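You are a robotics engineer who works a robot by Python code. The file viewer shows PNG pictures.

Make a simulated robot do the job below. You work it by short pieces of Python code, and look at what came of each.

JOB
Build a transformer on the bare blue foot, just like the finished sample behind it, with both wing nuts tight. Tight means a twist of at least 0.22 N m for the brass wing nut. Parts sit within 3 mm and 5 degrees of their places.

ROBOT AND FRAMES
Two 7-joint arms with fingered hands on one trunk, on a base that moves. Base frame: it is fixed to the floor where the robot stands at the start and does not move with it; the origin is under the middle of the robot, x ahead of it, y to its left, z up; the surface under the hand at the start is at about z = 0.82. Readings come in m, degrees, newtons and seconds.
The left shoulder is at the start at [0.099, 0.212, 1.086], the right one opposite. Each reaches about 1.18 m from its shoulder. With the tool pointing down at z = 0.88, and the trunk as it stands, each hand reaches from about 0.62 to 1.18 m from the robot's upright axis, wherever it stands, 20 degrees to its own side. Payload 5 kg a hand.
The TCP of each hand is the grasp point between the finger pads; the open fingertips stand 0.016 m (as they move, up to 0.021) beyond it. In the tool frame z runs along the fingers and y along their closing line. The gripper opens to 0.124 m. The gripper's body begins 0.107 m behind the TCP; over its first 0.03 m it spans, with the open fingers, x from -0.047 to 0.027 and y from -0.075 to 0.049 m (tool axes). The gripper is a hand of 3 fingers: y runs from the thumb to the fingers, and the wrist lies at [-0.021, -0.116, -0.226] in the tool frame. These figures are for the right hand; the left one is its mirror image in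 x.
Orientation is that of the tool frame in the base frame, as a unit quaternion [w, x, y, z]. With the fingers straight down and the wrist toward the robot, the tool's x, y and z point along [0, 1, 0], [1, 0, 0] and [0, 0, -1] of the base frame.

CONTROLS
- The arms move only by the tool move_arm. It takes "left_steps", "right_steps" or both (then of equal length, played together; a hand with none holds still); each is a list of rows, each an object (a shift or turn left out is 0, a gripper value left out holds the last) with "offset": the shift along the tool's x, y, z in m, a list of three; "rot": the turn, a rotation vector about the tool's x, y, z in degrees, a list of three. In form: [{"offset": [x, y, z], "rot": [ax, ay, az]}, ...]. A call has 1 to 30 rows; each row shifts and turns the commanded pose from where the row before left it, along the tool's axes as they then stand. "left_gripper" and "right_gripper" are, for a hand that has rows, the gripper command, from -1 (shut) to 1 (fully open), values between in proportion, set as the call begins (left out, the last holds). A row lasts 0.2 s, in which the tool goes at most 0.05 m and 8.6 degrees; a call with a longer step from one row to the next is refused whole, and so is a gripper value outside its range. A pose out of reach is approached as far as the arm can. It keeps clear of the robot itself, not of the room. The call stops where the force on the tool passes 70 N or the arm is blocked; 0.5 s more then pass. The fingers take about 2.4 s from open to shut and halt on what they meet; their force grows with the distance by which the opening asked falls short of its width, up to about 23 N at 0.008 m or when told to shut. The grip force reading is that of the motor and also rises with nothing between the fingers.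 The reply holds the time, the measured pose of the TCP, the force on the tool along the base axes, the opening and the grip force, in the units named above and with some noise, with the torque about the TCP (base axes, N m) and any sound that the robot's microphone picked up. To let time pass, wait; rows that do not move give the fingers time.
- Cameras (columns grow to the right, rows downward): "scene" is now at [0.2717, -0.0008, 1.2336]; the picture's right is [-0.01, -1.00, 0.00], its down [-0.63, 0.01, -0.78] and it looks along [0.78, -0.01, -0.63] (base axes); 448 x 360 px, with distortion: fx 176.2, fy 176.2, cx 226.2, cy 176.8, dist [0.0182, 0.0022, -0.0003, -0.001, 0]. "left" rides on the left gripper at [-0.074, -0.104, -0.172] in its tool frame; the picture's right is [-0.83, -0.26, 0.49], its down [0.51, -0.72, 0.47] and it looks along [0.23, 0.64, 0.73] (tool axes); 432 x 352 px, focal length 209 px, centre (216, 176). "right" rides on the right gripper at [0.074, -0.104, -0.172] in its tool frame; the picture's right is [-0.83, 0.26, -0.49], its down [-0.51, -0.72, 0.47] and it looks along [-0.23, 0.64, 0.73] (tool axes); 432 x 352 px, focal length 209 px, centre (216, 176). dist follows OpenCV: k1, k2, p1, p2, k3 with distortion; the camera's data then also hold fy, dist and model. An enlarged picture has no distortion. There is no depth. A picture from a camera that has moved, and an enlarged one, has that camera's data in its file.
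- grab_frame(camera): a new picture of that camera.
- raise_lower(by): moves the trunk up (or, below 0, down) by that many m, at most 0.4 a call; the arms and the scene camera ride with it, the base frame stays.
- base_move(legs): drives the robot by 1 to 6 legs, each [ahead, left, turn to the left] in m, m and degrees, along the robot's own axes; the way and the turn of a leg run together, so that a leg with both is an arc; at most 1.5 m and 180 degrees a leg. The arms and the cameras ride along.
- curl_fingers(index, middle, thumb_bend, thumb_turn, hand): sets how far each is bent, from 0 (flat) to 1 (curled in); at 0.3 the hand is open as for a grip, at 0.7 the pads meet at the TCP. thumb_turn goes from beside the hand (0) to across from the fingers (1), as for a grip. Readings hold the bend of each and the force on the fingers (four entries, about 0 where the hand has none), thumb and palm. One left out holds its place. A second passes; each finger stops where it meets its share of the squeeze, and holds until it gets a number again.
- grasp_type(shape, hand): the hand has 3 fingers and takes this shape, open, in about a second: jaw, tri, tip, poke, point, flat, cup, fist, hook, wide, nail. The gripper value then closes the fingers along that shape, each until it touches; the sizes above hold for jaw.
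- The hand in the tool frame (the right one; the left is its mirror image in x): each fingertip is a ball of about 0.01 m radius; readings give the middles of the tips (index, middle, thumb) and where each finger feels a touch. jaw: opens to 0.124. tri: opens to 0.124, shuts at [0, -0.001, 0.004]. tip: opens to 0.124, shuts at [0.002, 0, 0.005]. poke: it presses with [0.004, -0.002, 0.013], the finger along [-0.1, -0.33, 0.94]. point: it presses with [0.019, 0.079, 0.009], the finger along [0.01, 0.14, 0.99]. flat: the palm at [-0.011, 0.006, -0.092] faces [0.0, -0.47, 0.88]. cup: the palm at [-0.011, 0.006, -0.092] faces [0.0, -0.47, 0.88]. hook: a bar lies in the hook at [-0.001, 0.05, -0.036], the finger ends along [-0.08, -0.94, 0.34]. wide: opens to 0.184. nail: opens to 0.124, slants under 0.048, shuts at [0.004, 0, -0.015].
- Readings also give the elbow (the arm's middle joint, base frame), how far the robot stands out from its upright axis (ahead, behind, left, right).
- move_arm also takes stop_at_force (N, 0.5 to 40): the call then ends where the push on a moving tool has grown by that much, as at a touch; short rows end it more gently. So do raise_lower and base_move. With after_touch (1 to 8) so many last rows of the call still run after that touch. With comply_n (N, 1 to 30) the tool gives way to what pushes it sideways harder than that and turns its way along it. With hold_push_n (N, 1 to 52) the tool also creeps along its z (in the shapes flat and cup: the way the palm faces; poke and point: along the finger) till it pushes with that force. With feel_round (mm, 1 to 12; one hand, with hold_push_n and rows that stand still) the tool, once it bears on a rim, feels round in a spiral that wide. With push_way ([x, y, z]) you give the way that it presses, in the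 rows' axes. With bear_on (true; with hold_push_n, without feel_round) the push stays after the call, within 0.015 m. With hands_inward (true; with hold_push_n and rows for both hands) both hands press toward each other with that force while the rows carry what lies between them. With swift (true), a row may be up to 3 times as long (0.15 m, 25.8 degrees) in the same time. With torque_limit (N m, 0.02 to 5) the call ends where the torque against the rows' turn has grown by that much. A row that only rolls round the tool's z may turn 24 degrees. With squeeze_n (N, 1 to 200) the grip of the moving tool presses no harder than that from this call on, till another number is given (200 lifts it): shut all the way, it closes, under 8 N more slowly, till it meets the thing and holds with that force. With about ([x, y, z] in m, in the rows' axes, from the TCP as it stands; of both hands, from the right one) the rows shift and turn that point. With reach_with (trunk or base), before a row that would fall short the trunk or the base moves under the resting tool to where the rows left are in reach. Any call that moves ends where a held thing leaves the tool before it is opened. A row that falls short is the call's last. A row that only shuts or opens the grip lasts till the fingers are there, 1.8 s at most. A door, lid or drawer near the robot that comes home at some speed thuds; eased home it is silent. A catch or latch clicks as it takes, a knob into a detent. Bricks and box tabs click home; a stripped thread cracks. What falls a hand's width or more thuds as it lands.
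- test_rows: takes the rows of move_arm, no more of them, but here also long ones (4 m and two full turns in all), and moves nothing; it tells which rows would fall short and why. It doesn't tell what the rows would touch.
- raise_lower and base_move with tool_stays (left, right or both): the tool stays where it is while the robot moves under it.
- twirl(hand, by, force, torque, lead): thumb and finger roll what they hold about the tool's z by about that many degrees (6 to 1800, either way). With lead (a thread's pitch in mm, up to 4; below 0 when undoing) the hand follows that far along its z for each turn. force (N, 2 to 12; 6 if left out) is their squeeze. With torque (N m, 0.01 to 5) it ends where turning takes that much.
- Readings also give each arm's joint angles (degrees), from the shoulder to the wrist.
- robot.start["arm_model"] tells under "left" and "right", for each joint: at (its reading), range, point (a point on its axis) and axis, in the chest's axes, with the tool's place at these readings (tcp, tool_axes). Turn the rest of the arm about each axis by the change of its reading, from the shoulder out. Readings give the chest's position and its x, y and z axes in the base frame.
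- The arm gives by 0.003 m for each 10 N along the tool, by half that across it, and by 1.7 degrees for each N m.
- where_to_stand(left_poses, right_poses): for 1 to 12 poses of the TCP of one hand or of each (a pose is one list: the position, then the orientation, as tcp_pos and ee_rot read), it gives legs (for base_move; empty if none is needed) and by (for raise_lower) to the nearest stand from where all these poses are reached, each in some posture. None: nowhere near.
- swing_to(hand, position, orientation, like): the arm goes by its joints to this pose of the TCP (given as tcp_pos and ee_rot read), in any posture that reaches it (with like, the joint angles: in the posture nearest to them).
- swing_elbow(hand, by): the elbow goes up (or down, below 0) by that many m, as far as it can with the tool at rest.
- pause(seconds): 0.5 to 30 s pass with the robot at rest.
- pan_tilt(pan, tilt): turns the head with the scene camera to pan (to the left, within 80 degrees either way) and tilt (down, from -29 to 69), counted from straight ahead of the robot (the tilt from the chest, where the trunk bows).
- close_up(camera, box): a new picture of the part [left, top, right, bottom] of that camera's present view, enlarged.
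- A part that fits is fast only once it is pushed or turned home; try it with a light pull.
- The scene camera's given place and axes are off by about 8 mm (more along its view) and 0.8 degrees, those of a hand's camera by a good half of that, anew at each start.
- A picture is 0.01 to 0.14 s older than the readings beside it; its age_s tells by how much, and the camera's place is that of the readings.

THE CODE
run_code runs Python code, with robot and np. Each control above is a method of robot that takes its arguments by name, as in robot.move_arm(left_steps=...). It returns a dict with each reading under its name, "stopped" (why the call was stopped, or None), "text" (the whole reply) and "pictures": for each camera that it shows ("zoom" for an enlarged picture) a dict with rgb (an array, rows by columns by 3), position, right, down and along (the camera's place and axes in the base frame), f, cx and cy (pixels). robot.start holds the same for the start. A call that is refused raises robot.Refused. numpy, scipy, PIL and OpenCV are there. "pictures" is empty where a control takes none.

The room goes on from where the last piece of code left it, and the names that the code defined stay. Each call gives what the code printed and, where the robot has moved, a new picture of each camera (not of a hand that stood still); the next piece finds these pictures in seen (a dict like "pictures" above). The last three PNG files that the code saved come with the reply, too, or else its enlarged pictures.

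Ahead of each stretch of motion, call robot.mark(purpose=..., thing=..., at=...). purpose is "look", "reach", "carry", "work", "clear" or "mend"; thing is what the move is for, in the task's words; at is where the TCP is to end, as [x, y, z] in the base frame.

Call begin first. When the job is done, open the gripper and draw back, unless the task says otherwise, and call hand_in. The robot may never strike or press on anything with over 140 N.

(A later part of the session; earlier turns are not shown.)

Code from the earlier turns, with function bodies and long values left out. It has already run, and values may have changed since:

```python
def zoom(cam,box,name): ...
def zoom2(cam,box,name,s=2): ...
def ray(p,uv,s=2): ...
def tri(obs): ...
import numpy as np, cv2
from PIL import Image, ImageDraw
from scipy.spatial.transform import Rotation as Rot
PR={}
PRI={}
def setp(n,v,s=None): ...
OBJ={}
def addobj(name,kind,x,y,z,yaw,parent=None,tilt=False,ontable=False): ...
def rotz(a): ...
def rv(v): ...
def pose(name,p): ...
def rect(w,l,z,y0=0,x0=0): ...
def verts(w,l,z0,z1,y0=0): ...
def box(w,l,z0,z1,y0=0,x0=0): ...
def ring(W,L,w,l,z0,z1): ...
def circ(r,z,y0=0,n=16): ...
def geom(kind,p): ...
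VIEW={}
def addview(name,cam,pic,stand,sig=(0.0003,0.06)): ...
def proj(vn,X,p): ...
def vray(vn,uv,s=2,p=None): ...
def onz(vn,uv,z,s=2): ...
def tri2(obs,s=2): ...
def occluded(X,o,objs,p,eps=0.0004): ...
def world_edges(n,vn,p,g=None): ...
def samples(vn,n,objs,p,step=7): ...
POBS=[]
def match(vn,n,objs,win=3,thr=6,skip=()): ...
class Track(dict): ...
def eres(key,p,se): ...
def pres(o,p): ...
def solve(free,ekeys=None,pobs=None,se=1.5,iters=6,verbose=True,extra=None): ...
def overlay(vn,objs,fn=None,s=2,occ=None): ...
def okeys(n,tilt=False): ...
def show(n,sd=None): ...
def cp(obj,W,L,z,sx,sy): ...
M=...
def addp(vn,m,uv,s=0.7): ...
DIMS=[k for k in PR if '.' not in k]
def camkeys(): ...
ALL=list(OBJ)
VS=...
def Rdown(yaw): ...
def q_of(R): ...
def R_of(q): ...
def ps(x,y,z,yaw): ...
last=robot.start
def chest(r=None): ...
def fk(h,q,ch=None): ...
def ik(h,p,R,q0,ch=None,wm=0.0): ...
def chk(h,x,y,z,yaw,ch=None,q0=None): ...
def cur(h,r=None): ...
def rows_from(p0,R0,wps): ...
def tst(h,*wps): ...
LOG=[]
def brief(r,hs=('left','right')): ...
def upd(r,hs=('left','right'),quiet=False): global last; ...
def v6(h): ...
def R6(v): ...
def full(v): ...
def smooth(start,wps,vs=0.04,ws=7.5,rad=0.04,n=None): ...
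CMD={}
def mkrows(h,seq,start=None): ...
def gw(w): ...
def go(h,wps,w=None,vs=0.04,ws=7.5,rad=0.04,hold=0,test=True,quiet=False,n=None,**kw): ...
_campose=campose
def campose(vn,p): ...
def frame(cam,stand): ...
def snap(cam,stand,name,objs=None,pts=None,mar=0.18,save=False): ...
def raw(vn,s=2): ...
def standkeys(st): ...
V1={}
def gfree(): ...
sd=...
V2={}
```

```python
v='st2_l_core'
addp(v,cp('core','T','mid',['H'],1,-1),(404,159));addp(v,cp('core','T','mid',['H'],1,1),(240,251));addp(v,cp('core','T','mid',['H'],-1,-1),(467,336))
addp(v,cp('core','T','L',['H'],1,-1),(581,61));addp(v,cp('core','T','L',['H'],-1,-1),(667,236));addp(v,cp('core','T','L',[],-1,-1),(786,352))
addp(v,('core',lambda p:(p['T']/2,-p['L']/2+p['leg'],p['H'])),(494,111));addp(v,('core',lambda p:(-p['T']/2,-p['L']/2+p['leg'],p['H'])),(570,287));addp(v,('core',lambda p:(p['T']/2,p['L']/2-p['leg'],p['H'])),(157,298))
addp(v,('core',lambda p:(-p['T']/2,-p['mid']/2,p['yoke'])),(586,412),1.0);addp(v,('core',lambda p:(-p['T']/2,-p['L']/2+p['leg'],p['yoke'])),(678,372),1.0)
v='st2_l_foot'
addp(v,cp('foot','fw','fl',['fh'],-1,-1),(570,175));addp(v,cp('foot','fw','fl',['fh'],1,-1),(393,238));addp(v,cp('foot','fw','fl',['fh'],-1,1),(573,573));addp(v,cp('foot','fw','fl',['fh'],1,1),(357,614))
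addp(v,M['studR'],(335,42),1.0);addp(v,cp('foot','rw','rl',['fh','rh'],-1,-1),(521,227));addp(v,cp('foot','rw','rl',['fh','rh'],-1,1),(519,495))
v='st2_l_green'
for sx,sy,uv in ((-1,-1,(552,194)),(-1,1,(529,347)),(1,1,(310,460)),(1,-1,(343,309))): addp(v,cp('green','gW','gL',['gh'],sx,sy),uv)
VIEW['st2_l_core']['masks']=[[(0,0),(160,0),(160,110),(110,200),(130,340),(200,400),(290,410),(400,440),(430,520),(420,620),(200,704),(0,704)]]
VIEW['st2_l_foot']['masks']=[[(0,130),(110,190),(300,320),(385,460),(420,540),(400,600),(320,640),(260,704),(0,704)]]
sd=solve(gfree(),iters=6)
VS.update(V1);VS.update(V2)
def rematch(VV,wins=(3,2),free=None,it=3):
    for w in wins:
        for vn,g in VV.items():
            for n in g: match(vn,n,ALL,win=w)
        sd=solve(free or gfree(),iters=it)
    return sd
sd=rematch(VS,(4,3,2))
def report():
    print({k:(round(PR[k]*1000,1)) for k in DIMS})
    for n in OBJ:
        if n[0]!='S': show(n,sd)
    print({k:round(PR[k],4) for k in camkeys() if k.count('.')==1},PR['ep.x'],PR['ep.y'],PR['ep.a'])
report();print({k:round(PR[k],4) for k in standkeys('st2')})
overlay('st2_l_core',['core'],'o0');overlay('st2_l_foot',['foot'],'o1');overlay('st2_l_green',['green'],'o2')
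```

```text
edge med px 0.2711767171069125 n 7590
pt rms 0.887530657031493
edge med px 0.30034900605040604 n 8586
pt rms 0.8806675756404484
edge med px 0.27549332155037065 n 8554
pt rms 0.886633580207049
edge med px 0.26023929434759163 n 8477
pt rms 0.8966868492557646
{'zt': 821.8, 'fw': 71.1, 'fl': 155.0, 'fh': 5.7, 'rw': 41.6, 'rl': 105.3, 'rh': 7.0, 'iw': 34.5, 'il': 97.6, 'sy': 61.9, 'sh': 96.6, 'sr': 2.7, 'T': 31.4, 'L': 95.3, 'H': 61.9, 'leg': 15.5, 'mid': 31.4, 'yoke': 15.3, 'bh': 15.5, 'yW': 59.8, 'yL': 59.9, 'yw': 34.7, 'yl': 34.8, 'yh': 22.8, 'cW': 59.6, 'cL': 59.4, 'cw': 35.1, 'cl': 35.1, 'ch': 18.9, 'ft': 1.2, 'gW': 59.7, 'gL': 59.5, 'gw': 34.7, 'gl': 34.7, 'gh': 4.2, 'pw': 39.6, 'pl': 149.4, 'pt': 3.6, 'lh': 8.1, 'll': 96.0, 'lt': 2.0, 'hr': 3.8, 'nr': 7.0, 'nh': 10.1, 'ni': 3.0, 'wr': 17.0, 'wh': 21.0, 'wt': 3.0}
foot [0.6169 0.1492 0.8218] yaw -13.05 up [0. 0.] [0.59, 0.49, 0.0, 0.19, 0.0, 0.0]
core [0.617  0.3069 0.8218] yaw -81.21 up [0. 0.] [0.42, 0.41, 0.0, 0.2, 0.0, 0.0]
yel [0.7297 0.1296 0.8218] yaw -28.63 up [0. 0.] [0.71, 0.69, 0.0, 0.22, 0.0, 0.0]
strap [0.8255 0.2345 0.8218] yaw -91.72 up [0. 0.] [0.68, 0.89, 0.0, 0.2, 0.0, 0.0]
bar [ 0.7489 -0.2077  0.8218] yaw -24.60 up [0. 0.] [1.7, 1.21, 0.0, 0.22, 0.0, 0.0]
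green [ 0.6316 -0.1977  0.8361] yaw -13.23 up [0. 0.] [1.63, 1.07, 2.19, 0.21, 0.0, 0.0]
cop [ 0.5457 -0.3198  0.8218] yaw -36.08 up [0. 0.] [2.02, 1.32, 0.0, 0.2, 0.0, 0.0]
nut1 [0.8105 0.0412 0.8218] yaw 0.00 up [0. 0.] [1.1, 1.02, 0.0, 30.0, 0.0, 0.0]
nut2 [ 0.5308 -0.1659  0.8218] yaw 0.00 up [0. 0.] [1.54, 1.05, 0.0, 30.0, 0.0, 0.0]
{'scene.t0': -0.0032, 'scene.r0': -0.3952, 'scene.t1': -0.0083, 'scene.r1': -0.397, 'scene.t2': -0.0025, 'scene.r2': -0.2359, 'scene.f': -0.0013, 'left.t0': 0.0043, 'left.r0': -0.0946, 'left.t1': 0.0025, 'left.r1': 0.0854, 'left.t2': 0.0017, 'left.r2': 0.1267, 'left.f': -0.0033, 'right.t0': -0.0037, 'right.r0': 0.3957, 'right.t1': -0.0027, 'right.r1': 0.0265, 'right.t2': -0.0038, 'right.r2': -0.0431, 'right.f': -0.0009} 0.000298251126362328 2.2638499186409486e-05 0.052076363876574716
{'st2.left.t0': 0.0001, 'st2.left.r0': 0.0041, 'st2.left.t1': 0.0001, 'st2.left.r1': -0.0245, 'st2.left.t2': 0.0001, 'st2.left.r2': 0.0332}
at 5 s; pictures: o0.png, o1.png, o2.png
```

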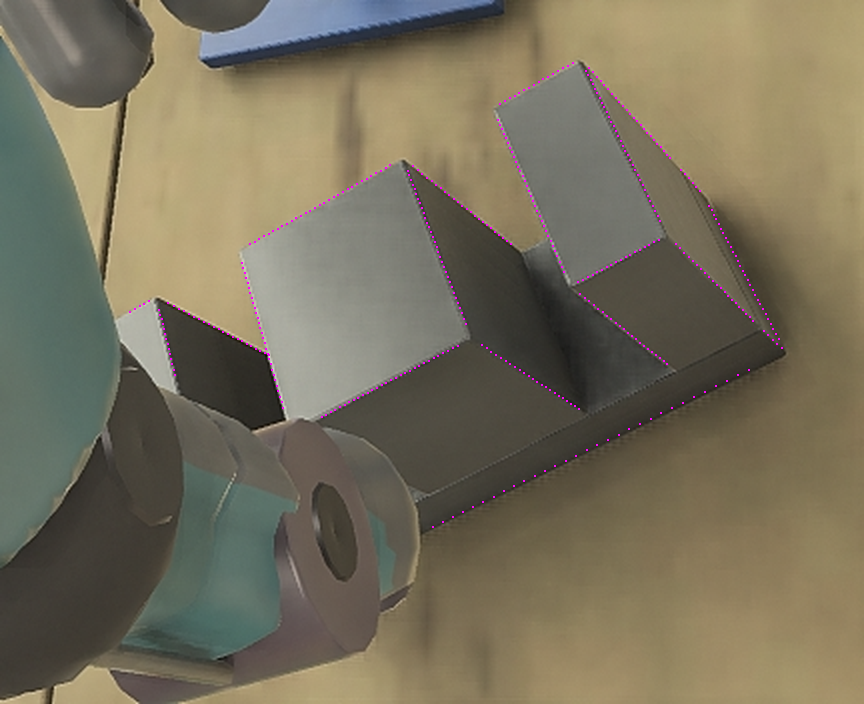

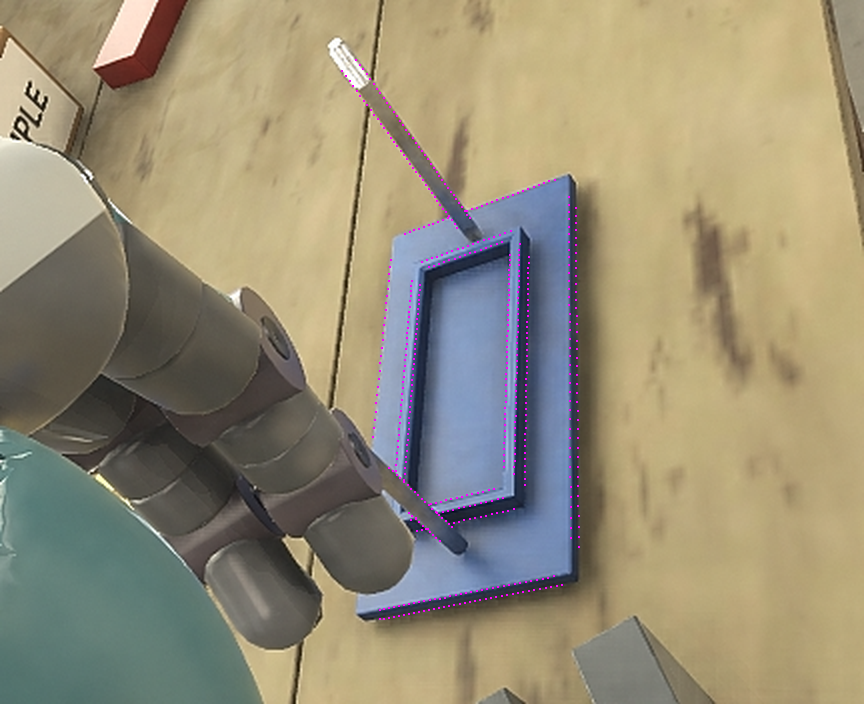

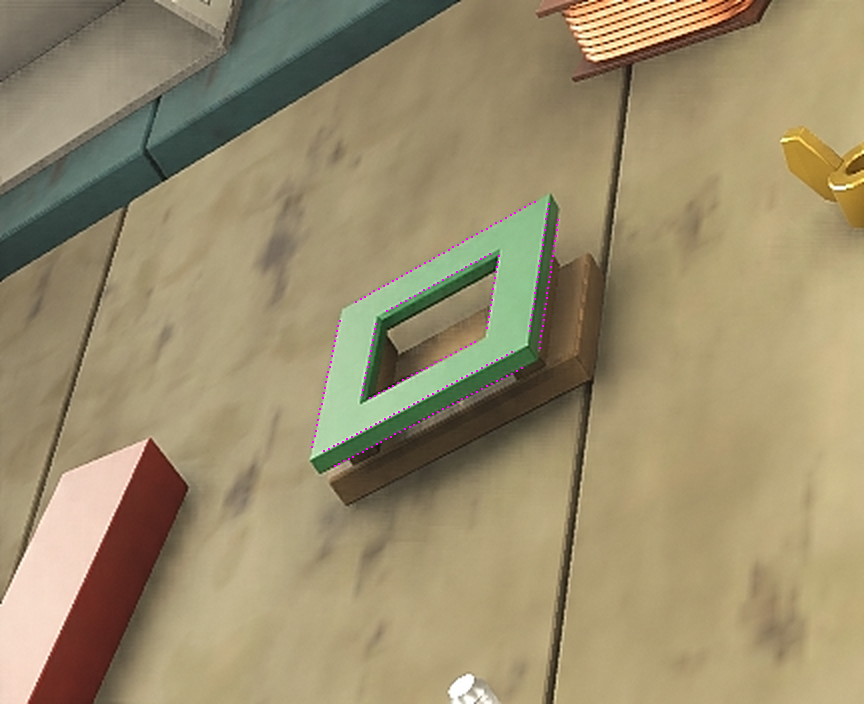

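```python
def tips_world(h,r=None):
    r=r or last;p,R=cur(h,r);return np.array(r[h+'_fingertips'])@R.T+p
def drawtips(vn,h,fn,rad=0.01,r=None):
    im=Image.fromarray(VIEW[vn]['pic']['rgb']);im=im.resize((im.width*2,im.height*2),Image.LANCZOS);D=ImageDraw.Draw(im)
    R,o=campose(vn,PR)
    for X in tips_world(h,r):
        d=X-o;d/=np.linalg.norm(d);a=np.cross(d,[0,0,1]);a/=np.linalg.norm(a);b=np.cross(d,a)
        for t in np.linspace(0,2*np.pi,60):
            u,v=proj(vn,X+rad*(a*np.cos(t)+b*np.sin(t)),PR)[0]*2;D.rectangle([u-1,v-1,u,v],fill=(255,255,0))
    im.save(fn+'.png')
tw=tips_world('left');v=snap('left','st2','tips',pts=np.r_[tw[:2]+0.015,tw[:2]-0.015]);drawtips(v,'left','tips');R2=last
CMD['left']=v6('left')
robot.mark(purpose='reach',thing='E core',at=[0.6141,0.3065,0.864])
r=go('left',[(0.6141,0.3065,0.864,-81.2)],vs=0.025)
r=go('left',[CMD['left']],w=0,n=1,test=False)
print(r['text'][:1200])
```

```text
t 6.3 stopped: None
  left [0.6159 0.3068 0.863 ] yaw -81.40 tilt [-0.23 -0.02] F [-0.1, -0.2, 0.1] M [-0.04, 0.01, 0.02] w 0.0626 g 0.1 ff [0.1, 0.1, 0.0, 0.1, 0.0, 0.0]
     tips [[-0.0081, 0.0407, 0.0052], [0.0149, 0.042, 0.0054], [0.0003, -0.042, 0.0028]] q [86.8, 58.5, -36.4, 101.9, 101.6, -86.3, -45.9]
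  extra {"left joints allow a turn about the tool's z of": [140.0, -200.0]}
  cmd-meas mm [-1.8 -0.3  1. ] [ 0.2   0.02 -0.23]
t 9.0 stopped: None
  left [0.6163 0.3087 0.8618] yaw -81.40 tilt [-0.23 -0.02] F [0.2, 0.5, 0.2] M [-0.04, 0.0, -0.01] w 0.0307 g 23.0 ff [11.9, 6.5, 0.0, 0.0, 19.5, 0.1]
     tips [[-0.0091, 0.026, 0.0041], [0.0159, 0.0267, 0.0043], [-0.0009, -0.0199, 0.003]] q [86.7, 58.6, -36.4, 101.9, 101.7, -86.3, -46.0]
  extra {'left_mean force': [0.01, 0.09, 0.02], 'left_touch': [[-0.0083, 0.02, 0.0047], [0.0166, 0.0196, 0.0039], [-0.0004, -0.0117, 0.003]], 'right_mean force': [0.08, -0.11, -0.01], "left joints allow a turn about the tool's z of": [140.0, -200.0]}
  cmd-meas mm [-2.2 -2.2  2.2] [ 0.2   0.02 -0.23]
t: 9.0
left_tcp_pos: [0.6163, 0.3087, 0.8618]
left_ee_rot: [0.0, 0.997, 0.075, -0.002]
left_contact_force: [0.2, 0.5, 0.2]
left_mean force: [0.01, 0.09, 0.02]
left_moment: [-0.04, 0.0, -0.01]
left_width: 0.0307
left_gripper_force: 23.0
left_shape: jaw
left_bend: [0.6, 0.59, 0.62, 1.0]
left_finger forces: [11.9, 6.5, 0.0, 0.0, 19.5, 0.1]
left_fingertips: [[-0.0091, 0.026, 0.0041], [0.0159, 0.0267, 0.0043], [-0.0009, -0.0199, 0.003]]
left_touch: [[-0.0083, 0.02, 0.0047], [0.0166, 0.0196, 0.0039], [-0.0004, -0.0117, 0.003]]
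left_joint angles: [86.7, 58.6, -36.4, 101.9, 101.7, -86.3, -46.0]
left_elbow: [0.2464, 0.6084, 0.9354]
right_tcp_pos: [0.5643, -0.29, 1.1349]
right_ee_rot: [0.0, 0.706, 0.708, 0.0]
right_contact_force: [0.7, -0.2, -0.5]
right_mean force: [0.08, -0.11, -0.01]
right_moment: [0.01, 0.01, 0.0]
right_width: 0.1237
right_gripper_force: 0.0
right_shape: jaw
right_bend: [0.3, 0.3, 0.3, 0.97]
right_finger forces: [0.0, 0.0, 0.0, 0.0, 0.1, 0.0]
right_fingertips: [[0.0089, 0.0709, 0.0042], [-0.0164, 0.0717, 0.0048], [-0.0001, -0.0724, 0.0018]]
right_joint angles: [113.7, 56.0, -33.3, 121.0, -106.6, 112.8, -131.6]
right_elbow: [0.3068, -0.5968, 1.0552]
left joints allow a tur
at 9 s; pictures: scene, left, tips.png
```

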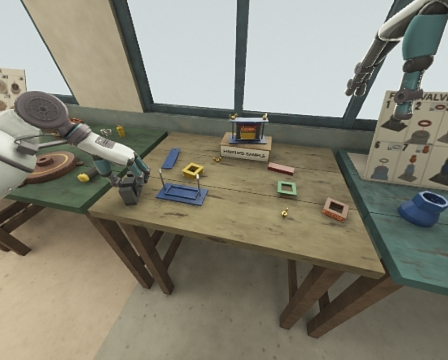

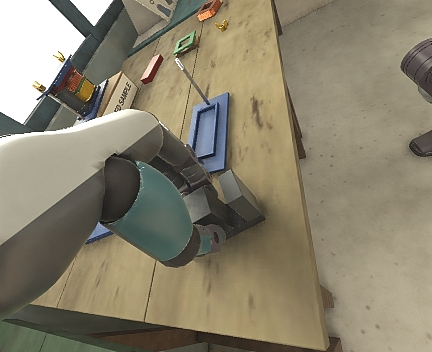

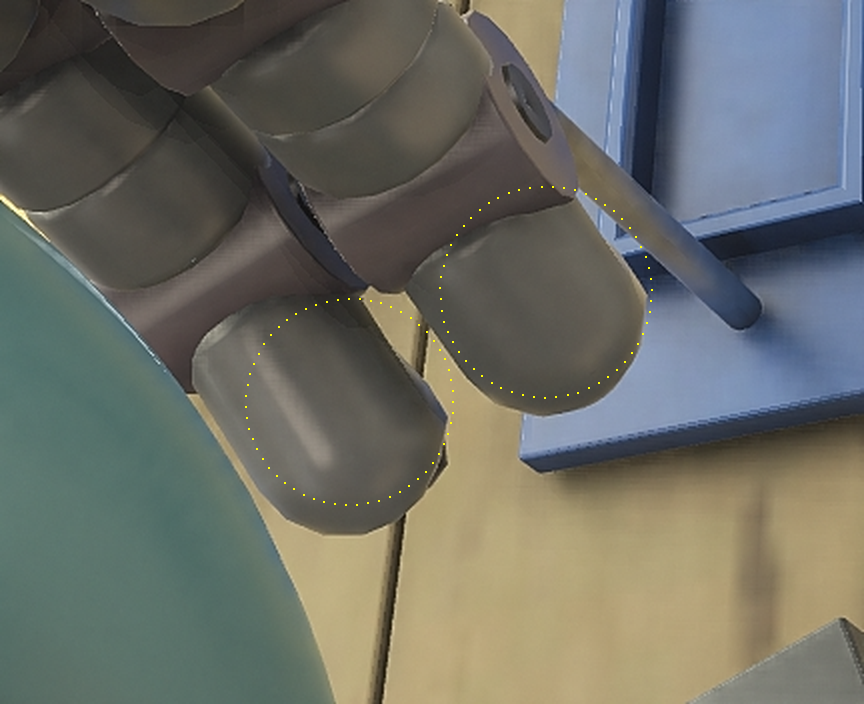

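```python
for k in ('chest position','robot x, y, heading','trunk travel left (down, up)'): print(k,[l[k] for l in LOG])
v=snap('left','st3','core',['core']);v2=snap('left','st3','foot',['foot']);v3=snap('scene','st3','core',['core'],mar=0.6)
overlay(v,['core'],'o0');overlay(v2,['foot'],'o1');overlay(v3,['core'],'o2');drawtips(v3,'left','o2',0.008)
```

```text
chest position [[0.0069, 0.0004, 1.098], [0.0058, 0.0005, 1.0988], [0.0067, 0.001, 1.0967], [0.0067, 0.0012, 1.0967]]
robot x, y, heading [[-0.0738, 0.0002, 0.1], [-0.074, 0.0002, 0.1], [-0.074, 0.0002, 0.1], [-0.074, 0.0002, 0.1]]
trunk travel left (down, up) [[-0.275, 0.289], [-0.275, 0.289], [-0.275, 0.289], [-0.275, 0.289]]
at 9 s; pictures: o0.png, o1.png, o2.png
```

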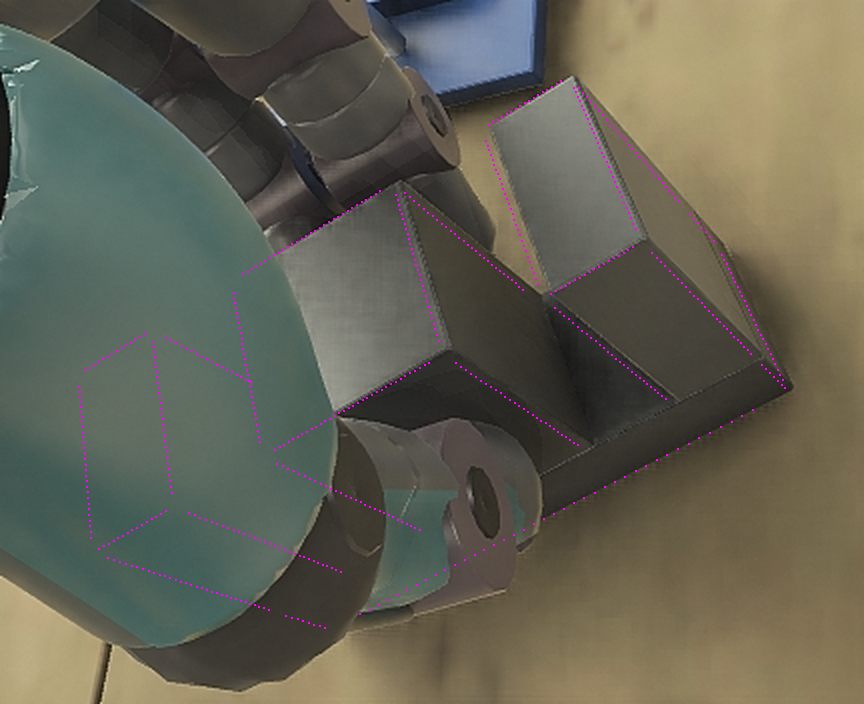

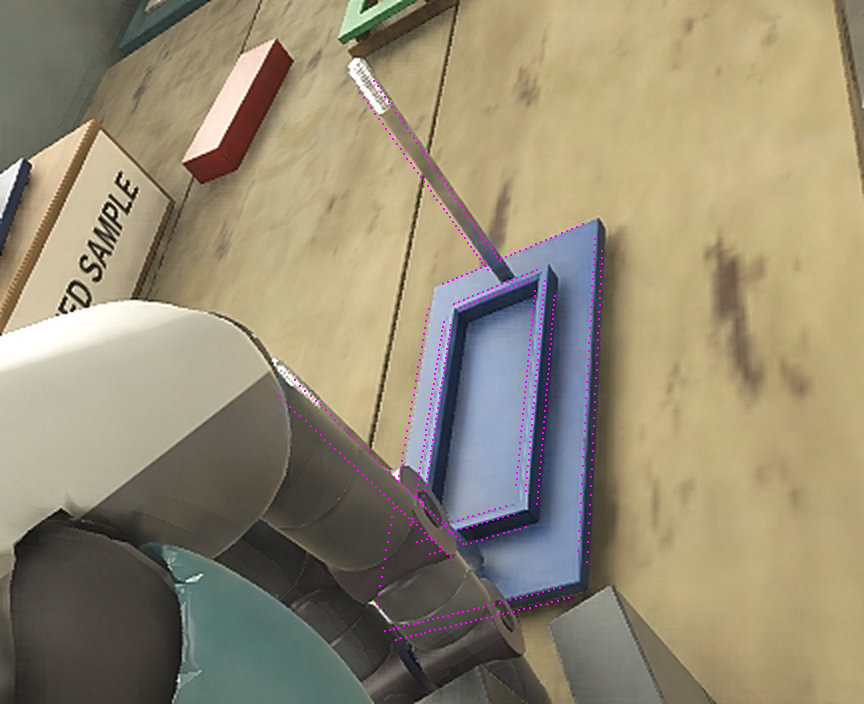

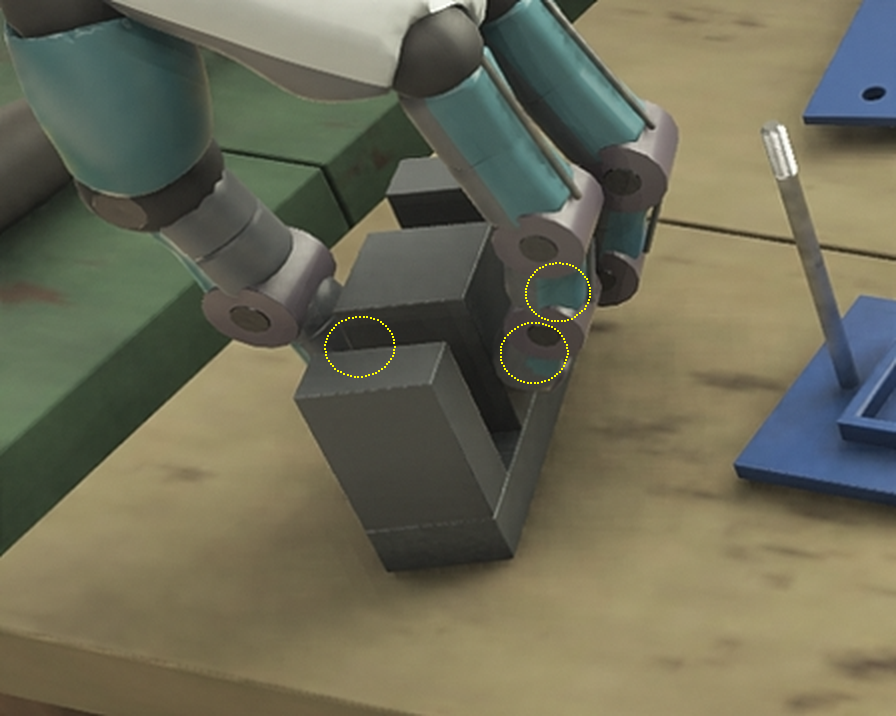

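```python
robot.mark(purpose='carry',thing='E core',at=[0.6138,0.149,0.868])
c=CMD['left']
r=go('left',[(c[0],c[1],0.995,c[3]),(0.612,0.148,0.995,-13.05),(0.612,0.148,0.892,-13.05)],vs=0.03,ws=7.5,rad=0.03)
```

```text
t 13.9 stopped: None
  left [0.6138 0.1498 0.8902] yaw -13.07 tilt [-0.36  0.45] F [-0.3, 0.6, -11.5] M [0.01, 0.06, 0.0] w 0.0298 g 22.6 ff [12.8, 6.0, 0.0, 0.1, 18.6, 0.0]
     tips [[-0.0078, 0.0273, 0.0041], [0.0159, 0.0267, 0.0043], [-0.0009, -0.0199, 0.003]] q [96.6, 49.7, -50.6, 125.6, 54.0, -90.5, 48.5]
  extra {'left_touch': [[-0.0077, 0.0199, 0.0041], [0.0156, 0.0198, 0.0037], [0.0, -0.0121, 0.0024]], "left joints allow a turn about the tool's z of": [220.0, -130.0]}
  cmd-meas mm [-1.8 -1.8  1.8] [ 0.02 -0.45 -0.36]
at 14 s; pictures: scene, left
```

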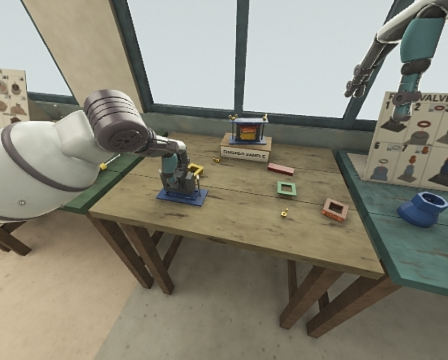

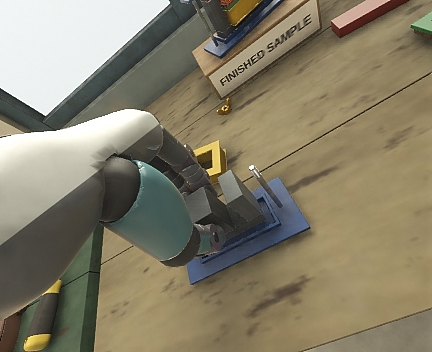

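```python
addview.__defaults__=((0.0005,0.1),)
for k in PRI:
    if k.count('.')==2: PRI[k]=(0,0.0005 if k[-2]=='t' else 0.1)
p,R=cur('left');c0=p+R@np.array([0.001,0.003,0.040])
addobj('core4','core',*c0,-13.0)
va=snap('left','st4','cf',['core4','foot'],mar=0.05);vb=snap('scene','st4','cf',['core4','foot'],mar=0.1)
overlay(va,['core4','foot'],'o0');overlay(vb,['core4','foot'],'o1')
```

```text
at 14 s; pictures: o0.png, o1.png
```

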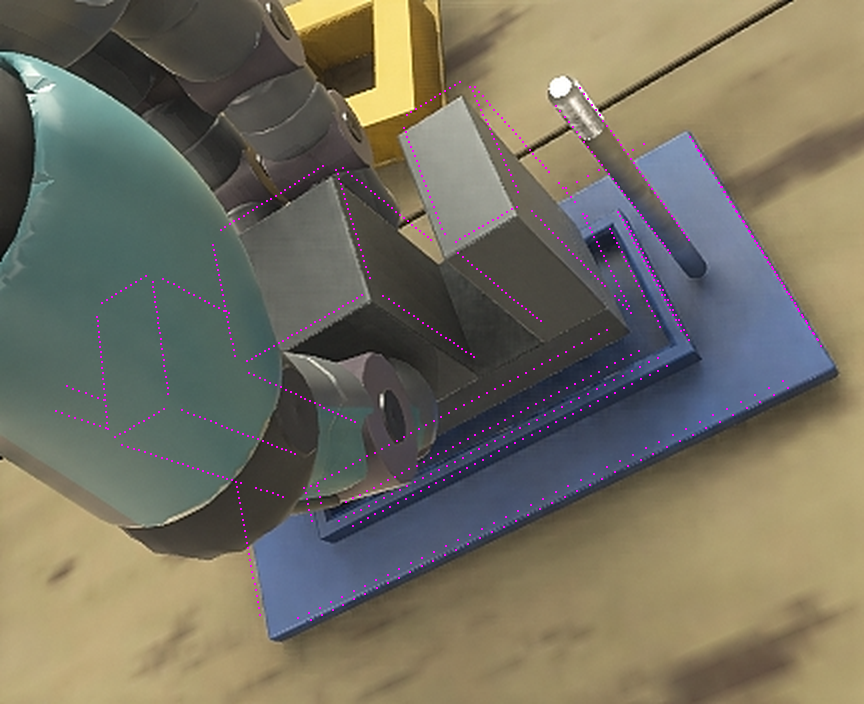

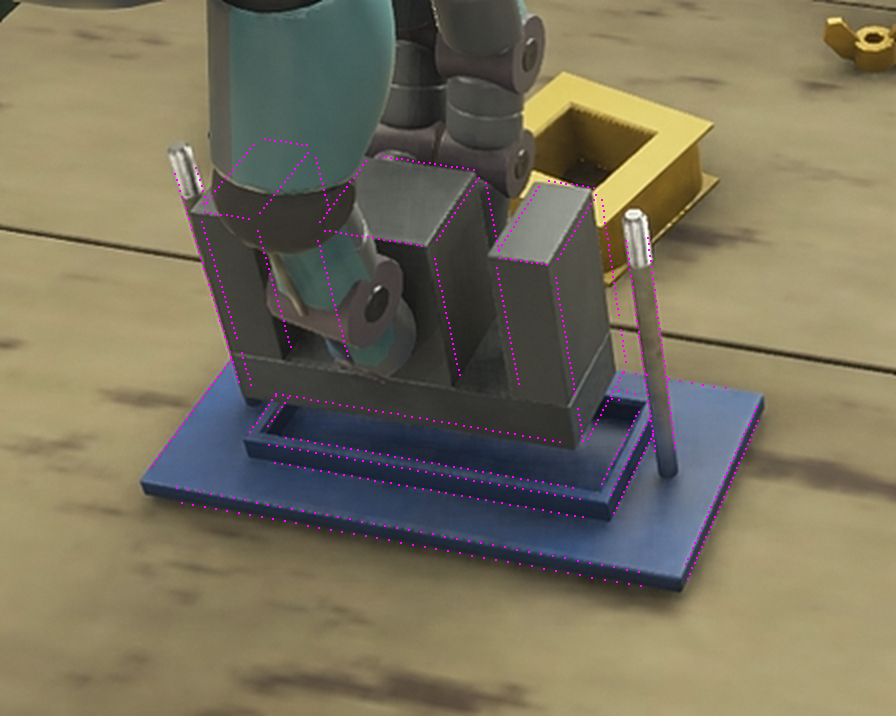

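```python
def legp(o,sx,sy): return (o,lambda p:(sx*p['T']/2,sy*(p['L']/2-p['leg']),p['H']))
o='core4'
for m,uv in ((cp(o,'T','L',['H'],1,-1),(463,96)),(cp(o,'T','L',['H'],-1,-1),(516,213)),(legp(o,1,-1),(399,134)),(legp(o,-1,-1),(446,260)),(cp(o,'T','L',[],-1,-1),(628,331)),(cp(o,'T','mid',['H'],1,-1),(334,176)),(cp(o,'T','mid',['H'],-1,-1),(371,301)),
  (cp('foot','fw','fl',['fh'],1,-1),(689,131)),(cp('foot','fw','fl',['fh'],-1,-1),(837,368)),(cp('foot','fw','fl',['fh'],-1,1),(271,637)),(M['studR'],(560,88))): addp(va,m,uv,1.0)
for m,uv in ((cp(o,'T','L',['H'],-1,-1),(549,262)),(cp(o,'T','L',['H'],1,-1),(593,188)),(legp(o,-1,-1),(490,257)),(cp(o,'T','mid',['H'],-1,-1),(427,246)),(cp(o,'T','mid',['H'],1,-1),(478,174)),(cp(o,'T','L',['H'],-1,1),(190,208)),(cp(o,'T','L',[],-1,-1),(575,449)),(cp(o,'T','L',[],-1,1),(246,402))): addp(vb,m,uv,1.0)
VIEW[va]['masks']=[[(0,0),(290,0),(375,150),(405,225),(340,170),(240,225),(285,345),(390,345),(440,400),(425,490),(310,520),(240,565),(0,565)]]
VIEW[vb]['masks']=[[(205,0),(550,0),(535,190),(490,225),(480,168),(365,150),(360,215),(420,330),(400,380),(330,375),(262,310),(255,250),(205,200)]]
VIEW['st3_l_foot']['masks']=[[(0,290),(200,290),(420,455),(530,620),(620,580),(700,704),(0,704)]]
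OCC={}
def rematch(VV,wins=(3,2),free=None,it=3,local=False):
    for w in wins:
        ks=[]
        for vn,g in VV.items():
            for n in g: match(vn,n,OCC.get(vn,ALL),win=w);ks.append((vn,n))
        sd=solve(free or gfree(),iters=it,**(dict(ekeys=ks,pobs=[o for o in POBS if o[0] in VV]) if local else {}))
    return sd
TILT=['core4']
def gfree(): return DIMS+camkeys()+['ep.x','ep.y','ep.a']+sum([okeys(n,n in TILT) for n in OBJ if n[0]!='S' or n=='Sfoot'],[])+['Sstrap.z']
sd=solve(gfree(),iters=4)
OCC[va]=OCC[vb]=['core4','foot']
V4={va:['core4','foot'],vb:['core4','foot'],'st3_l_foot':['foot']}
sd=rematch(V4,(4,2.5,2));VS.update(V4)
report()
def rel(a,b):
    Ra,ta=pose(a,PR);Rb,tb=pose(b,PR);R=Rb.T@Ra
    print(a,'in',b,np.round(Rb.T@(ta-tb)*1000,2),'rot',np.round(np.degrees(Rot.from_matrix(R).as_rotvec()),2))
rel('core4','foot')
overlay(va,['core4','foot'],'o0');overlay(vb,['core4','foot'],'o1')
```

```text
edge med px 0.25830961120253915 n 8477
pt rms 0.9080200351383668
edge med px 0.2632934967997551 n 9504
pt rms 0.9031902212911929
edge med px 0.2611505788717818 n 9503
pt rms 0.9063748550500094
edge med px 0.2589126812699818 n 9502
pt rms 0.9067713513559872
{'zt': 820.9, 'fw': 71.3, 'fl': 155.3, 'fh': 5.7, 'rw': 41.6, 'rl': 105.5, 'rh': 7.2, 'iw': 34.9, 'il': 97.8, 'sy': 62.0, 'sh': 96.8, 'sr': 2.7, 'T': 31.5, 'L': 95.5, 'H': 62.1, 'leg': 15.5, 'mid': 31.5, 'yoke': 15.3, 'bh': 15.5, 'yW': 60.0, 'yL': 60.0, 'yw': 34.8, 'yl': 34.8, 'yh': 22.8, 'cW': 59.7, 'cL': 59.5, 'cw': 35.1, 'cl': 35.2, 'ch': 18.9, 'ft': 1.2, 'gW': 59.9, 'gL': 59.7, 'gw': 34.7, 'gl': 34.8, 'gh': 4.2, 'pw': 39.7, 'pl': 149.6, 'pt': 3.6, 'lh': 8.2, 'll': 96.0, 'lt': 2.0, 'hr': 3.8, 'nr': 7.0, 'nh': 10.1, 'ni': 3.0, 'wr': 17.0, 'wh': 21.0, 'wt': 3.0}
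foot [0.6159 0.1487 0.8209] yaw -13.18 up [0. 0.] [0.56, 0.52, 0.0, 0.16, 0.0, 0.0]
core [0.6164 0.3067 0.8209] yaw -81.31 up [0. 0.] [0.5, 0.48, 0.0, 0.17, 0.0, 0.0]
yel [0.729  0.1288 0.8209] yaw -28.75 up [0. 0.] [0.63, 0.61, 0.0, 0.19, 0.0, 0.0]
strap [0.8251 0.2338 0.8209] yaw -91.83 up [0. 0.] [0.63, 0.74, 0.0, 0.17, 0.0, 0.0]
bar [ 0.7475 -0.2091  0.8209] yaw -24.72 up [0. 0.] [1.41, 1.05, 0.0, 0.19, 0.0, 0.0]
green [ 0.6299 -0.1989  0.8352] yaw -13.35 up [0. 0.] [1.36, 0.98, 2.15, 0.18, 0.0, 0.0]
cop [ 0.5436 -0.321   0.8209] yaw -36.20 up [0. 0.] [1.69, 1.2, 0.0, 0.18, 0.0, 0.0]
nut1 [0.8096 0.0401 0.8209] yaw 0.00 up [0. 0.] [0.96, 0.87, 0.0, 30.0, 0.0, 0.0]
nut2 [ 0.529  -0.1667  0.8209] yaw 0.00 up [0. 0.] [1.3, 0.99, 0.0, 30.0, 0.0, 0.0]
core4 [0.6156 0.1531 0.8471] yaw -12.05 up [ 2.01 -0.54] [0.62, 0.53, 2.18, 0.24, 0.16, 0.21]
{'scene.t0': -0.0031, 'scene.r0': -0.4029, 'scene.t1': -0.007, 'scene.r1': -0.3221, 'scene.t2': -0.0039, 'scene.r2': -0.1571, 'scene.f': -0.0013, 'left.t0': 0.0046, 'left.r0': -0.1018, 'left.t1': 0.0022, 'left.r1': 0.11, 'left.t2': 0.0009, 'left.r2': 0.1922, 'left.f': -0.0035, 'right.t0': -0.0034, 'right.r0': 0.3168, 'right.t1': -0.001, 'right.r1': 0.0698, 'right.t2': -0.0048, 'right.r2': 0.0406, 'right.f': -0.0009} 0.0002605430153542443 -2.478238442201624e-05 0.04318422429685189
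core4 in foot [-1.34  4.2  26.18] rot [0.08 2.08 1.13]
at 14 s; pictures: o0.png, o1.png
```

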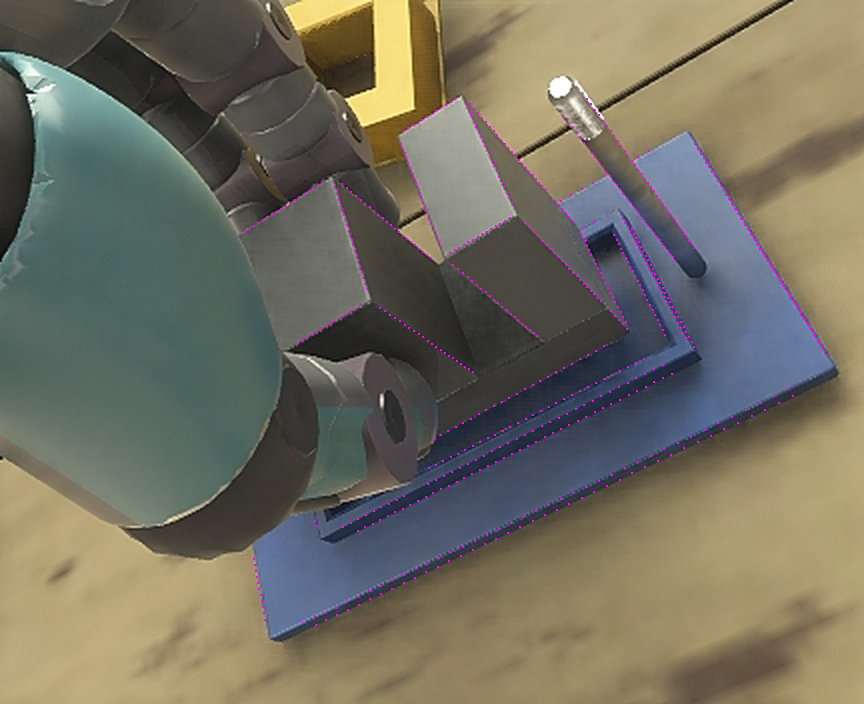

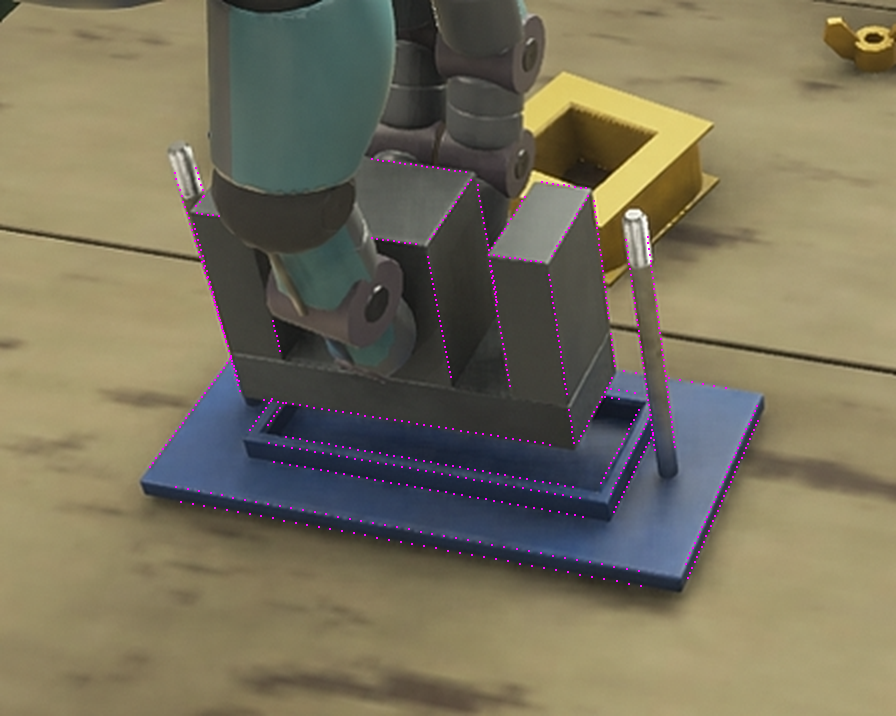

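```python
def v6_of(p,R):
    yaw=np.degrees(np.arctan2(R[1,1],R[0,1]))
    for _ in range(3):
        e=np.degrees(Rot.from_matrix(R@Rdown(yaw).T).as_rotvec());yaw+=e[2]
    return np.r_[p,yaw,e[0],e[1]]
def aim(h,obj,ref,t,a=0):
    "commanded pose that puts obj at offset t (m) and yaw a in ref's frame"
    Ro,to=pose(obj,PR);Rr,tr=pose(ref,PR);Rd=Rr@rotz(a);td=tr+Rr@np.array(t,float)
    Q=Rd@Ro.T;c=CMD[h];return v6_of(td+Q@(c[:3]-to),Q@R6(c))
def carryobj(old,new,h,r_old):
    "new instance of a held object, moved with the tool since reading r_old"
    p0,R0=cur(h,r_old);p1,R1=cur(h);Ro,to=pose(old,PR);Q=R1@R0.T;R=Q@Ro;t=p1+Q@(to-p0)
    yaw=np.degrees(np.arctan2(R[1,0],R[0,0]));e=np.degrees(Rot.from_matrix(rotz(-yaw)@R).as_rotvec())
    addobj(new,OBJ[old]['kind'],*t,yaw);PR[new+'.rx']=e[0];PR[new+'.ry']=e[1];TILT.append(new)
R4=last
tg=aim('left','core4','foot',[0,0,0.0155]);print(tg-CMD['left'])
r=go('left',[tg],vs=0.01,n=3)
carryobj('core4','core5','left',R4)
def resnap(cam,stand,name,oldv):
    "same box as an earlier enlarged picture"
    vf=frame(cam,stand);F=VIEW[vf]['pic'];o=VIEW[oldv]['pic'];h,w=o['rgb'].shape[:2];s=F['f']/o['f']
    box=[F['cx']-o['cx']*s,F['cy']-o['cy']*s,F['cx']+(w-o['cx'])*s,F['cy']+(h-o['cy'])*s]
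    pic=robot.close_up(camera=cam,box=[int(round(b)) for b in box])['pictures']['zoom'];vn=f'{stand}_{cam[0]}_{name}';addview(vn,cam,pic,stand)
    VIEW[vn]['masks']=list(VIEW[oldv].get('masks',[]));return vn
va5=resnap('left','st5','cf',va);vb5=resnap('scene','st5','cf',vb)
VIEW[vb5]['masks']=[[(x+18,y+28) for x,y in VIEW[vb]['masks'][0]]]
OCC[va5]=OCC[vb5]=['core5','foot'];V5={va5:['core5','foot'],vb5:['core5','foot']}
sd=rematch(V5,(5,4,3,2),free=okeys('core5',True)+standkeys('st5'),local=True);rel('core5','foot')
overlay(va5,['core5','foot'],'o0');overlay(vb5,['core5','foot'],'o1')
```

```text
[-0.0013 -0.0039 -0.0108 -1.1301 -0.5759 -2.0035]
t 14.8 stopped: None
  left [0.6126 0.1461 0.88  ] yaw -14.22 tilt [ 1.77 -0.22] F [0.4, -0.3, -10.9] M [0.03, 0.03, -0.01] w 0.0298 g 23.1 ff [12.6, 6.0, 0.0, 0.0, 18.8, 0.0]
     tips [[-0.0078, 0.0273, 0.0041], [0.0159, 0.0267, 0.0043], [-0.0009, -0.0199, 0.003]] q [95.4, 50.5, -51.4, 126.9, 51.7, -87.4, 48.4]
  extra {'left_touch': [[-0.0086, 0.0211, 0.0037], [0.0156, 0.0196, 0.0037], [-0.0002, -0.0123, 0.0032]], "left joints allow a turn about the tool's z of": [220.0, -110.0]}
  cmd-meas mm [-1.9 -2.   1.2] [ 0.04 -0.36 -0.23]
edge med px 0.5198509435398933 n 743
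edge med px 0.2793148388345633 n 803
edge med px 0.24043453483708255 n 807
edge med px 0.2471503446801256 n 805
core5 in foot [ 0.9  -1.68 15.88] rot [-0.17 -0.12 -0.31]
at 15 s; pictures: scene, left, o0.png, o1.png
```

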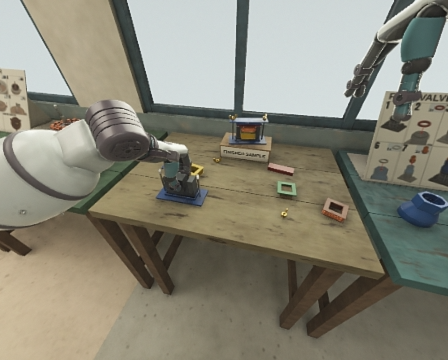

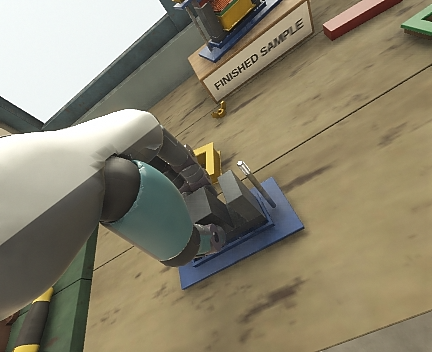

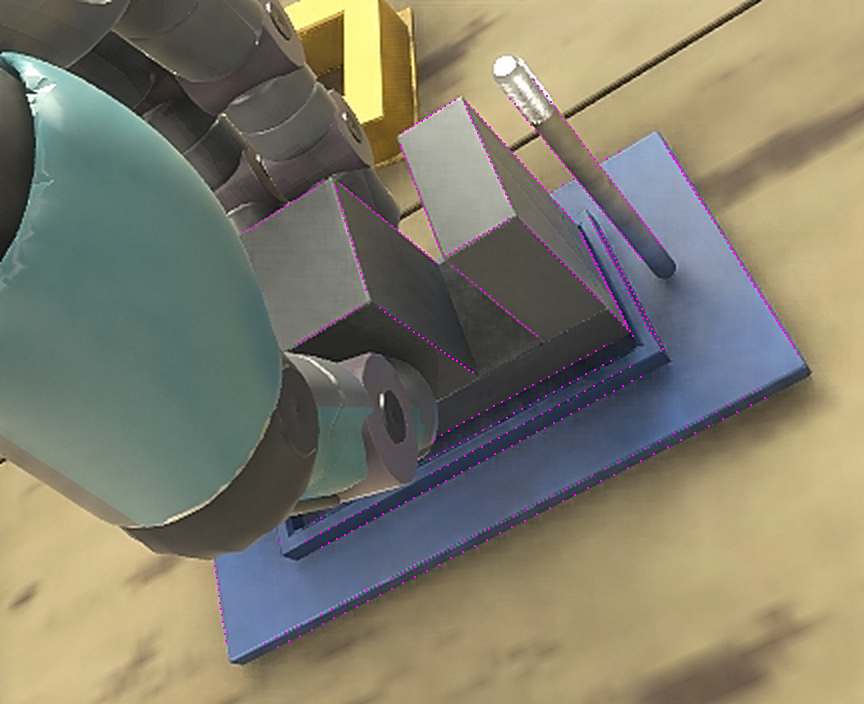

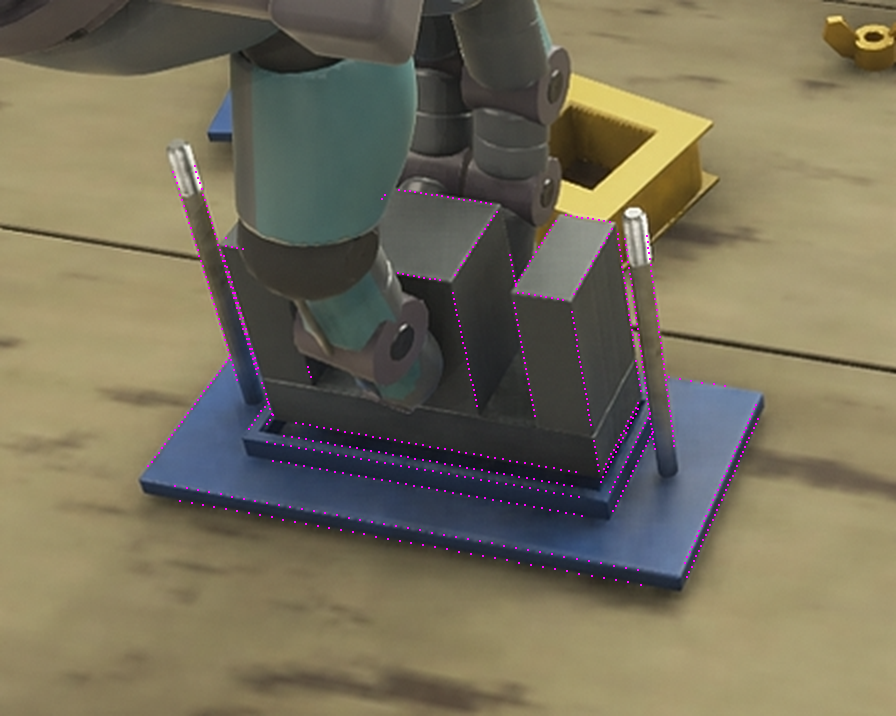

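```python
for st in ('st3','st4','st5'): print({k:round(PR[k]*(1000 if k[-2]=='t' else 1),2) for k in standkeys(st)})
def inhand(o,h,r=None):
    p,R=cur(h,r);Ro,to=pose(o,PR);print(o,'in tool',np.round(R.T@(to-p)*1000,2))
inhand('core4','left',R4);inhand('core5','left')
def camrel(o,vn):
    R,t=campose(vn,PR);Ro,to=pose(o,PR);print(o,'in cam',np.round(R.T@(to-t)*1000,2))
camrel('core4',va);camrel('core5',va5)
bak=dict(PR)
for vn in (va5,vb5):
    s_=solve(okeys('core5',True)+standkeys('st5'),ekeys=[(vn,'core5'),(vn,'foot')],pobs=[],iters=6);rel('core5','foot');show('core5',s_);PR.update(bak)
for vn in (va,vb):
    s_=solve(okeys('core4',True)+standkeys('st4'),ekeys=[(vn,'core4'),(vn,'foot')],pobs=[],iters=6);rel('core4','foot');show('core4',s_);PR.update(bak)
```

```text
{'st3.left.t0': -0.01, 'st3.left.r0': -0.07, 'st3.left.t1': 0.36, 'st3.left.r1': -0.0, 'st3.left.t2': -0.05, 'st3.left.r2': -0.0, 'st3.scene.t0': 0.0, 'st3.scene.r0': 0.0, 'st3.scene.t1': 0.0, 'st3.scene.r1': 0.0, 'st3.scene.t2': 0.0, 'st3.scene.r2': 0.0}
{'st4.left.t0': -0.25, 'st4.left.r0': 0.04, 'st4.left.t1': -0.88, 'st4.left.r1': -0.07, 'st4.left.t2': -0.37, 'st4.left.r2': -0.1, 'st4.scene.t0': -0.11, 'st4.scene.r0': -0.01, 'st4.scene.t1': 0.09, 'st4.scene.r1': 0.01, 'st4.scene.t2': 0.27, 'st4.scene.r2': -0.0}
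{'st5.left.t0': -0.73, 'st5.left.r0': 0.02, 'st5.left.t1': 0.08, 'st5.left.r1': -0.11, 'st5.left.t2': 0.4, 'st5.left.r2': -0.0, 'st5.scene.t0': -0.06, 'st5.scene.r0': -0.02, 'st5.scene.t1': 0.03, 'st5.scene.r1': 0.01, 'st5.scene.t2': 0.22, 'st5.scene.r2': 0.01}
core4 in tool [ 3.38  1.32 43.1 ]
core5 in tool [ 1.55  2.17 43.29]
core4 in cam [ 10.14  59.82 241.74]
core5 in cam [ 10.39  59.86 242.05]
edge med px 0.1786346486242152 n 393
core5 in foot [ 0.73 -1.67 16.52] rot [ 0.   -0.29 -0.31]
core5 [0.6163 0.1469 0.8375] yaw -13.49 up [-0.28  0.07] [0.46, 0.2, 0.81, 0.29, 0.24, 0.3]
edge med px 0.2964987868948856 n 412
core5 in foot [-0.1  -2.35 16.69] rot [-0.35  0.02 -0.7 ]
core5 [0.6153 0.1465 0.8376] yaw -13.88 up [0.11 0.33] [1.3, 0.53, 1.31, 0.33, 0.27, 0.39]
edge med px 0.19916805252135494 n 389
core4 in foot [-1.28  4.18 26.03] rot [0.07 1.97 0.95]
core4 [0.6156 0.1531 0.847 ] yaw -12.23 up [ 1.91 -0.51] [0.44, 0.21, 0.83, 0.28, 0.25, 0.29]
edge med px 0.2626545467053125 n 418
core4 in foot [-3.21  3.01 28.18] rot [0.04 1.9  0.91]
core4 [0.6135 0.1524 0.8491] yaw -12.27 up [ 1.85 -0.46] [1.15, 0.49, 1.13, 0.31, 0.26, 0.4]
at 15 s; pictures: none, as the robot has not moved
```

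```python
for l in LOG:
    out=[]
    for h in ('left','right'):
        R,t,_=fk(h,l[h+'_joint angles'],chest(l));out+=[np.round((np.array(l[h+'_tcp_pos'])-t)*1000,1),np.round(t,4)]
    print(l['t'],*out,l['chest position'])
```

```text
1.7 [ 1.1 -0.8  0.1] [0.5728 0.2974 1.1575] [ 1.1 -0.5  0.5] [ 0.564  -0.2901  1.1353] [0.0069, 0.0004, 1.098]
4.9 [-0.4 -0.9 -0.4] [0.6147 0.308  0.9261] [ 1.  -0.7 -1.9] [ 0.5632 -0.2896  1.1369] [0.0058, 0.0005, 1.0988]
6.3 [-0.5 -1.9  0.9] [0.6164 0.3087 0.8621] [ 0.4 -1.2 -0.6] [ 0.5638 -0.289   1.1355] [0.0067, 0.001, 1.0967]
9.0 [ 0.7 -1.   0.5] [0.6156 0.3097 0.8613] [ 0.6 -1.2 -0.6] [ 0.5637 -0.2888  1.1355] [0.0067, 0.0012, 1.0967]
13.9 [ 0.8 -1.6 -0.4] [0.613  0.1514 0.8906] [ 0.1 -1.1 -1.9] [ 0.5644 -0.2892  1.1366] [0.0063, 0.0009, 1.0999]
14.8 [-0.8  0.1  0.1] [0.6134 0.146  0.8799] [-0.6 -0.8 -1.2] [ 0.5652 -0.2895  1.1359] [0.0075, 0.0009, 1.0988]
at 15 s; pictures: none, as the robot has not moved
```

```python
def fkp(h,r=None):
    r=r or last
    return fk(h,r[h+'_joint angles'],chest(r))[1]
R5=last
t1=aim('left','core5','foot',[0.0002,0,0.0150]);t2=t1.copy();t2[2]-=0.0135
seq=[t1]+[t1+(t2-t1)*k/5 for k in range(1,6)]
r=upd(robot.move_arm(left_steps=mkrows('left',seq),stop_at_force=9),('left',));print(r['text'][:300]);print('fk',fkp('left'),fkp('left',R5))
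```

```text
t 16.5 stopped: stopped in row 6 (left hand): the force on the tool changed by as much as was asked; the commanded pose now lies on the row's line, as far along as the tool got
  left [0.6123 0.1469 0.8727] yaw -13.81 tilt [ 1.59 -0.36] F [0.0, 1.1, -11.1] M [0.03, 0.11, 0.02] w 0.0286 g 23.3 ff [11.4, 5.9, 0.0, 0.0, 17.9, 0.1]
     tips [[-0.0077, 0.0262, 0.0036], [0.0159, 0.0267, 0.0043], [-0.0009, -0.0199, 0.003]] q [94.7, 50.6, -51.5, 126.9, 51.1, -87.3, 48.8]
  extra {'left_touch': [[-0.0076, 0.0186, 0.0037], [0.016, 0.0183, 0.0048], [0.0, -0.0134, 0.0037]], "left joints allow a turn about the tool's z of": [220.0, -110.0], 'stopped in row 6 (left hand)': "the force on the tool changed by as much as was asked; the commanded pose now lies on the row's line, as far along as the tool got"}
t: 16.5
left_tcp_pos: [0.6123, 0.1469, 0.8727]
left_ee_rot: [0.011, 0.787, 0.617, 0.009]
left_contact_force: [0.0, 1.1, -11.1]
left_moment: [0.03, 0.11, 0.02]
left_width: 0.0286
left_gripper_force: 23.3
left_shape: jaw
left_bend: [0.6, 0.59, 0.63, 1.0]
left_finger forces: [11.4, 5.9, 0.0, 0.0, 17.9,
fk [0.6129 0.1479 0.8729] [0.6134 0.146  0.8799]
at 16 s; pictures: scene, left
```

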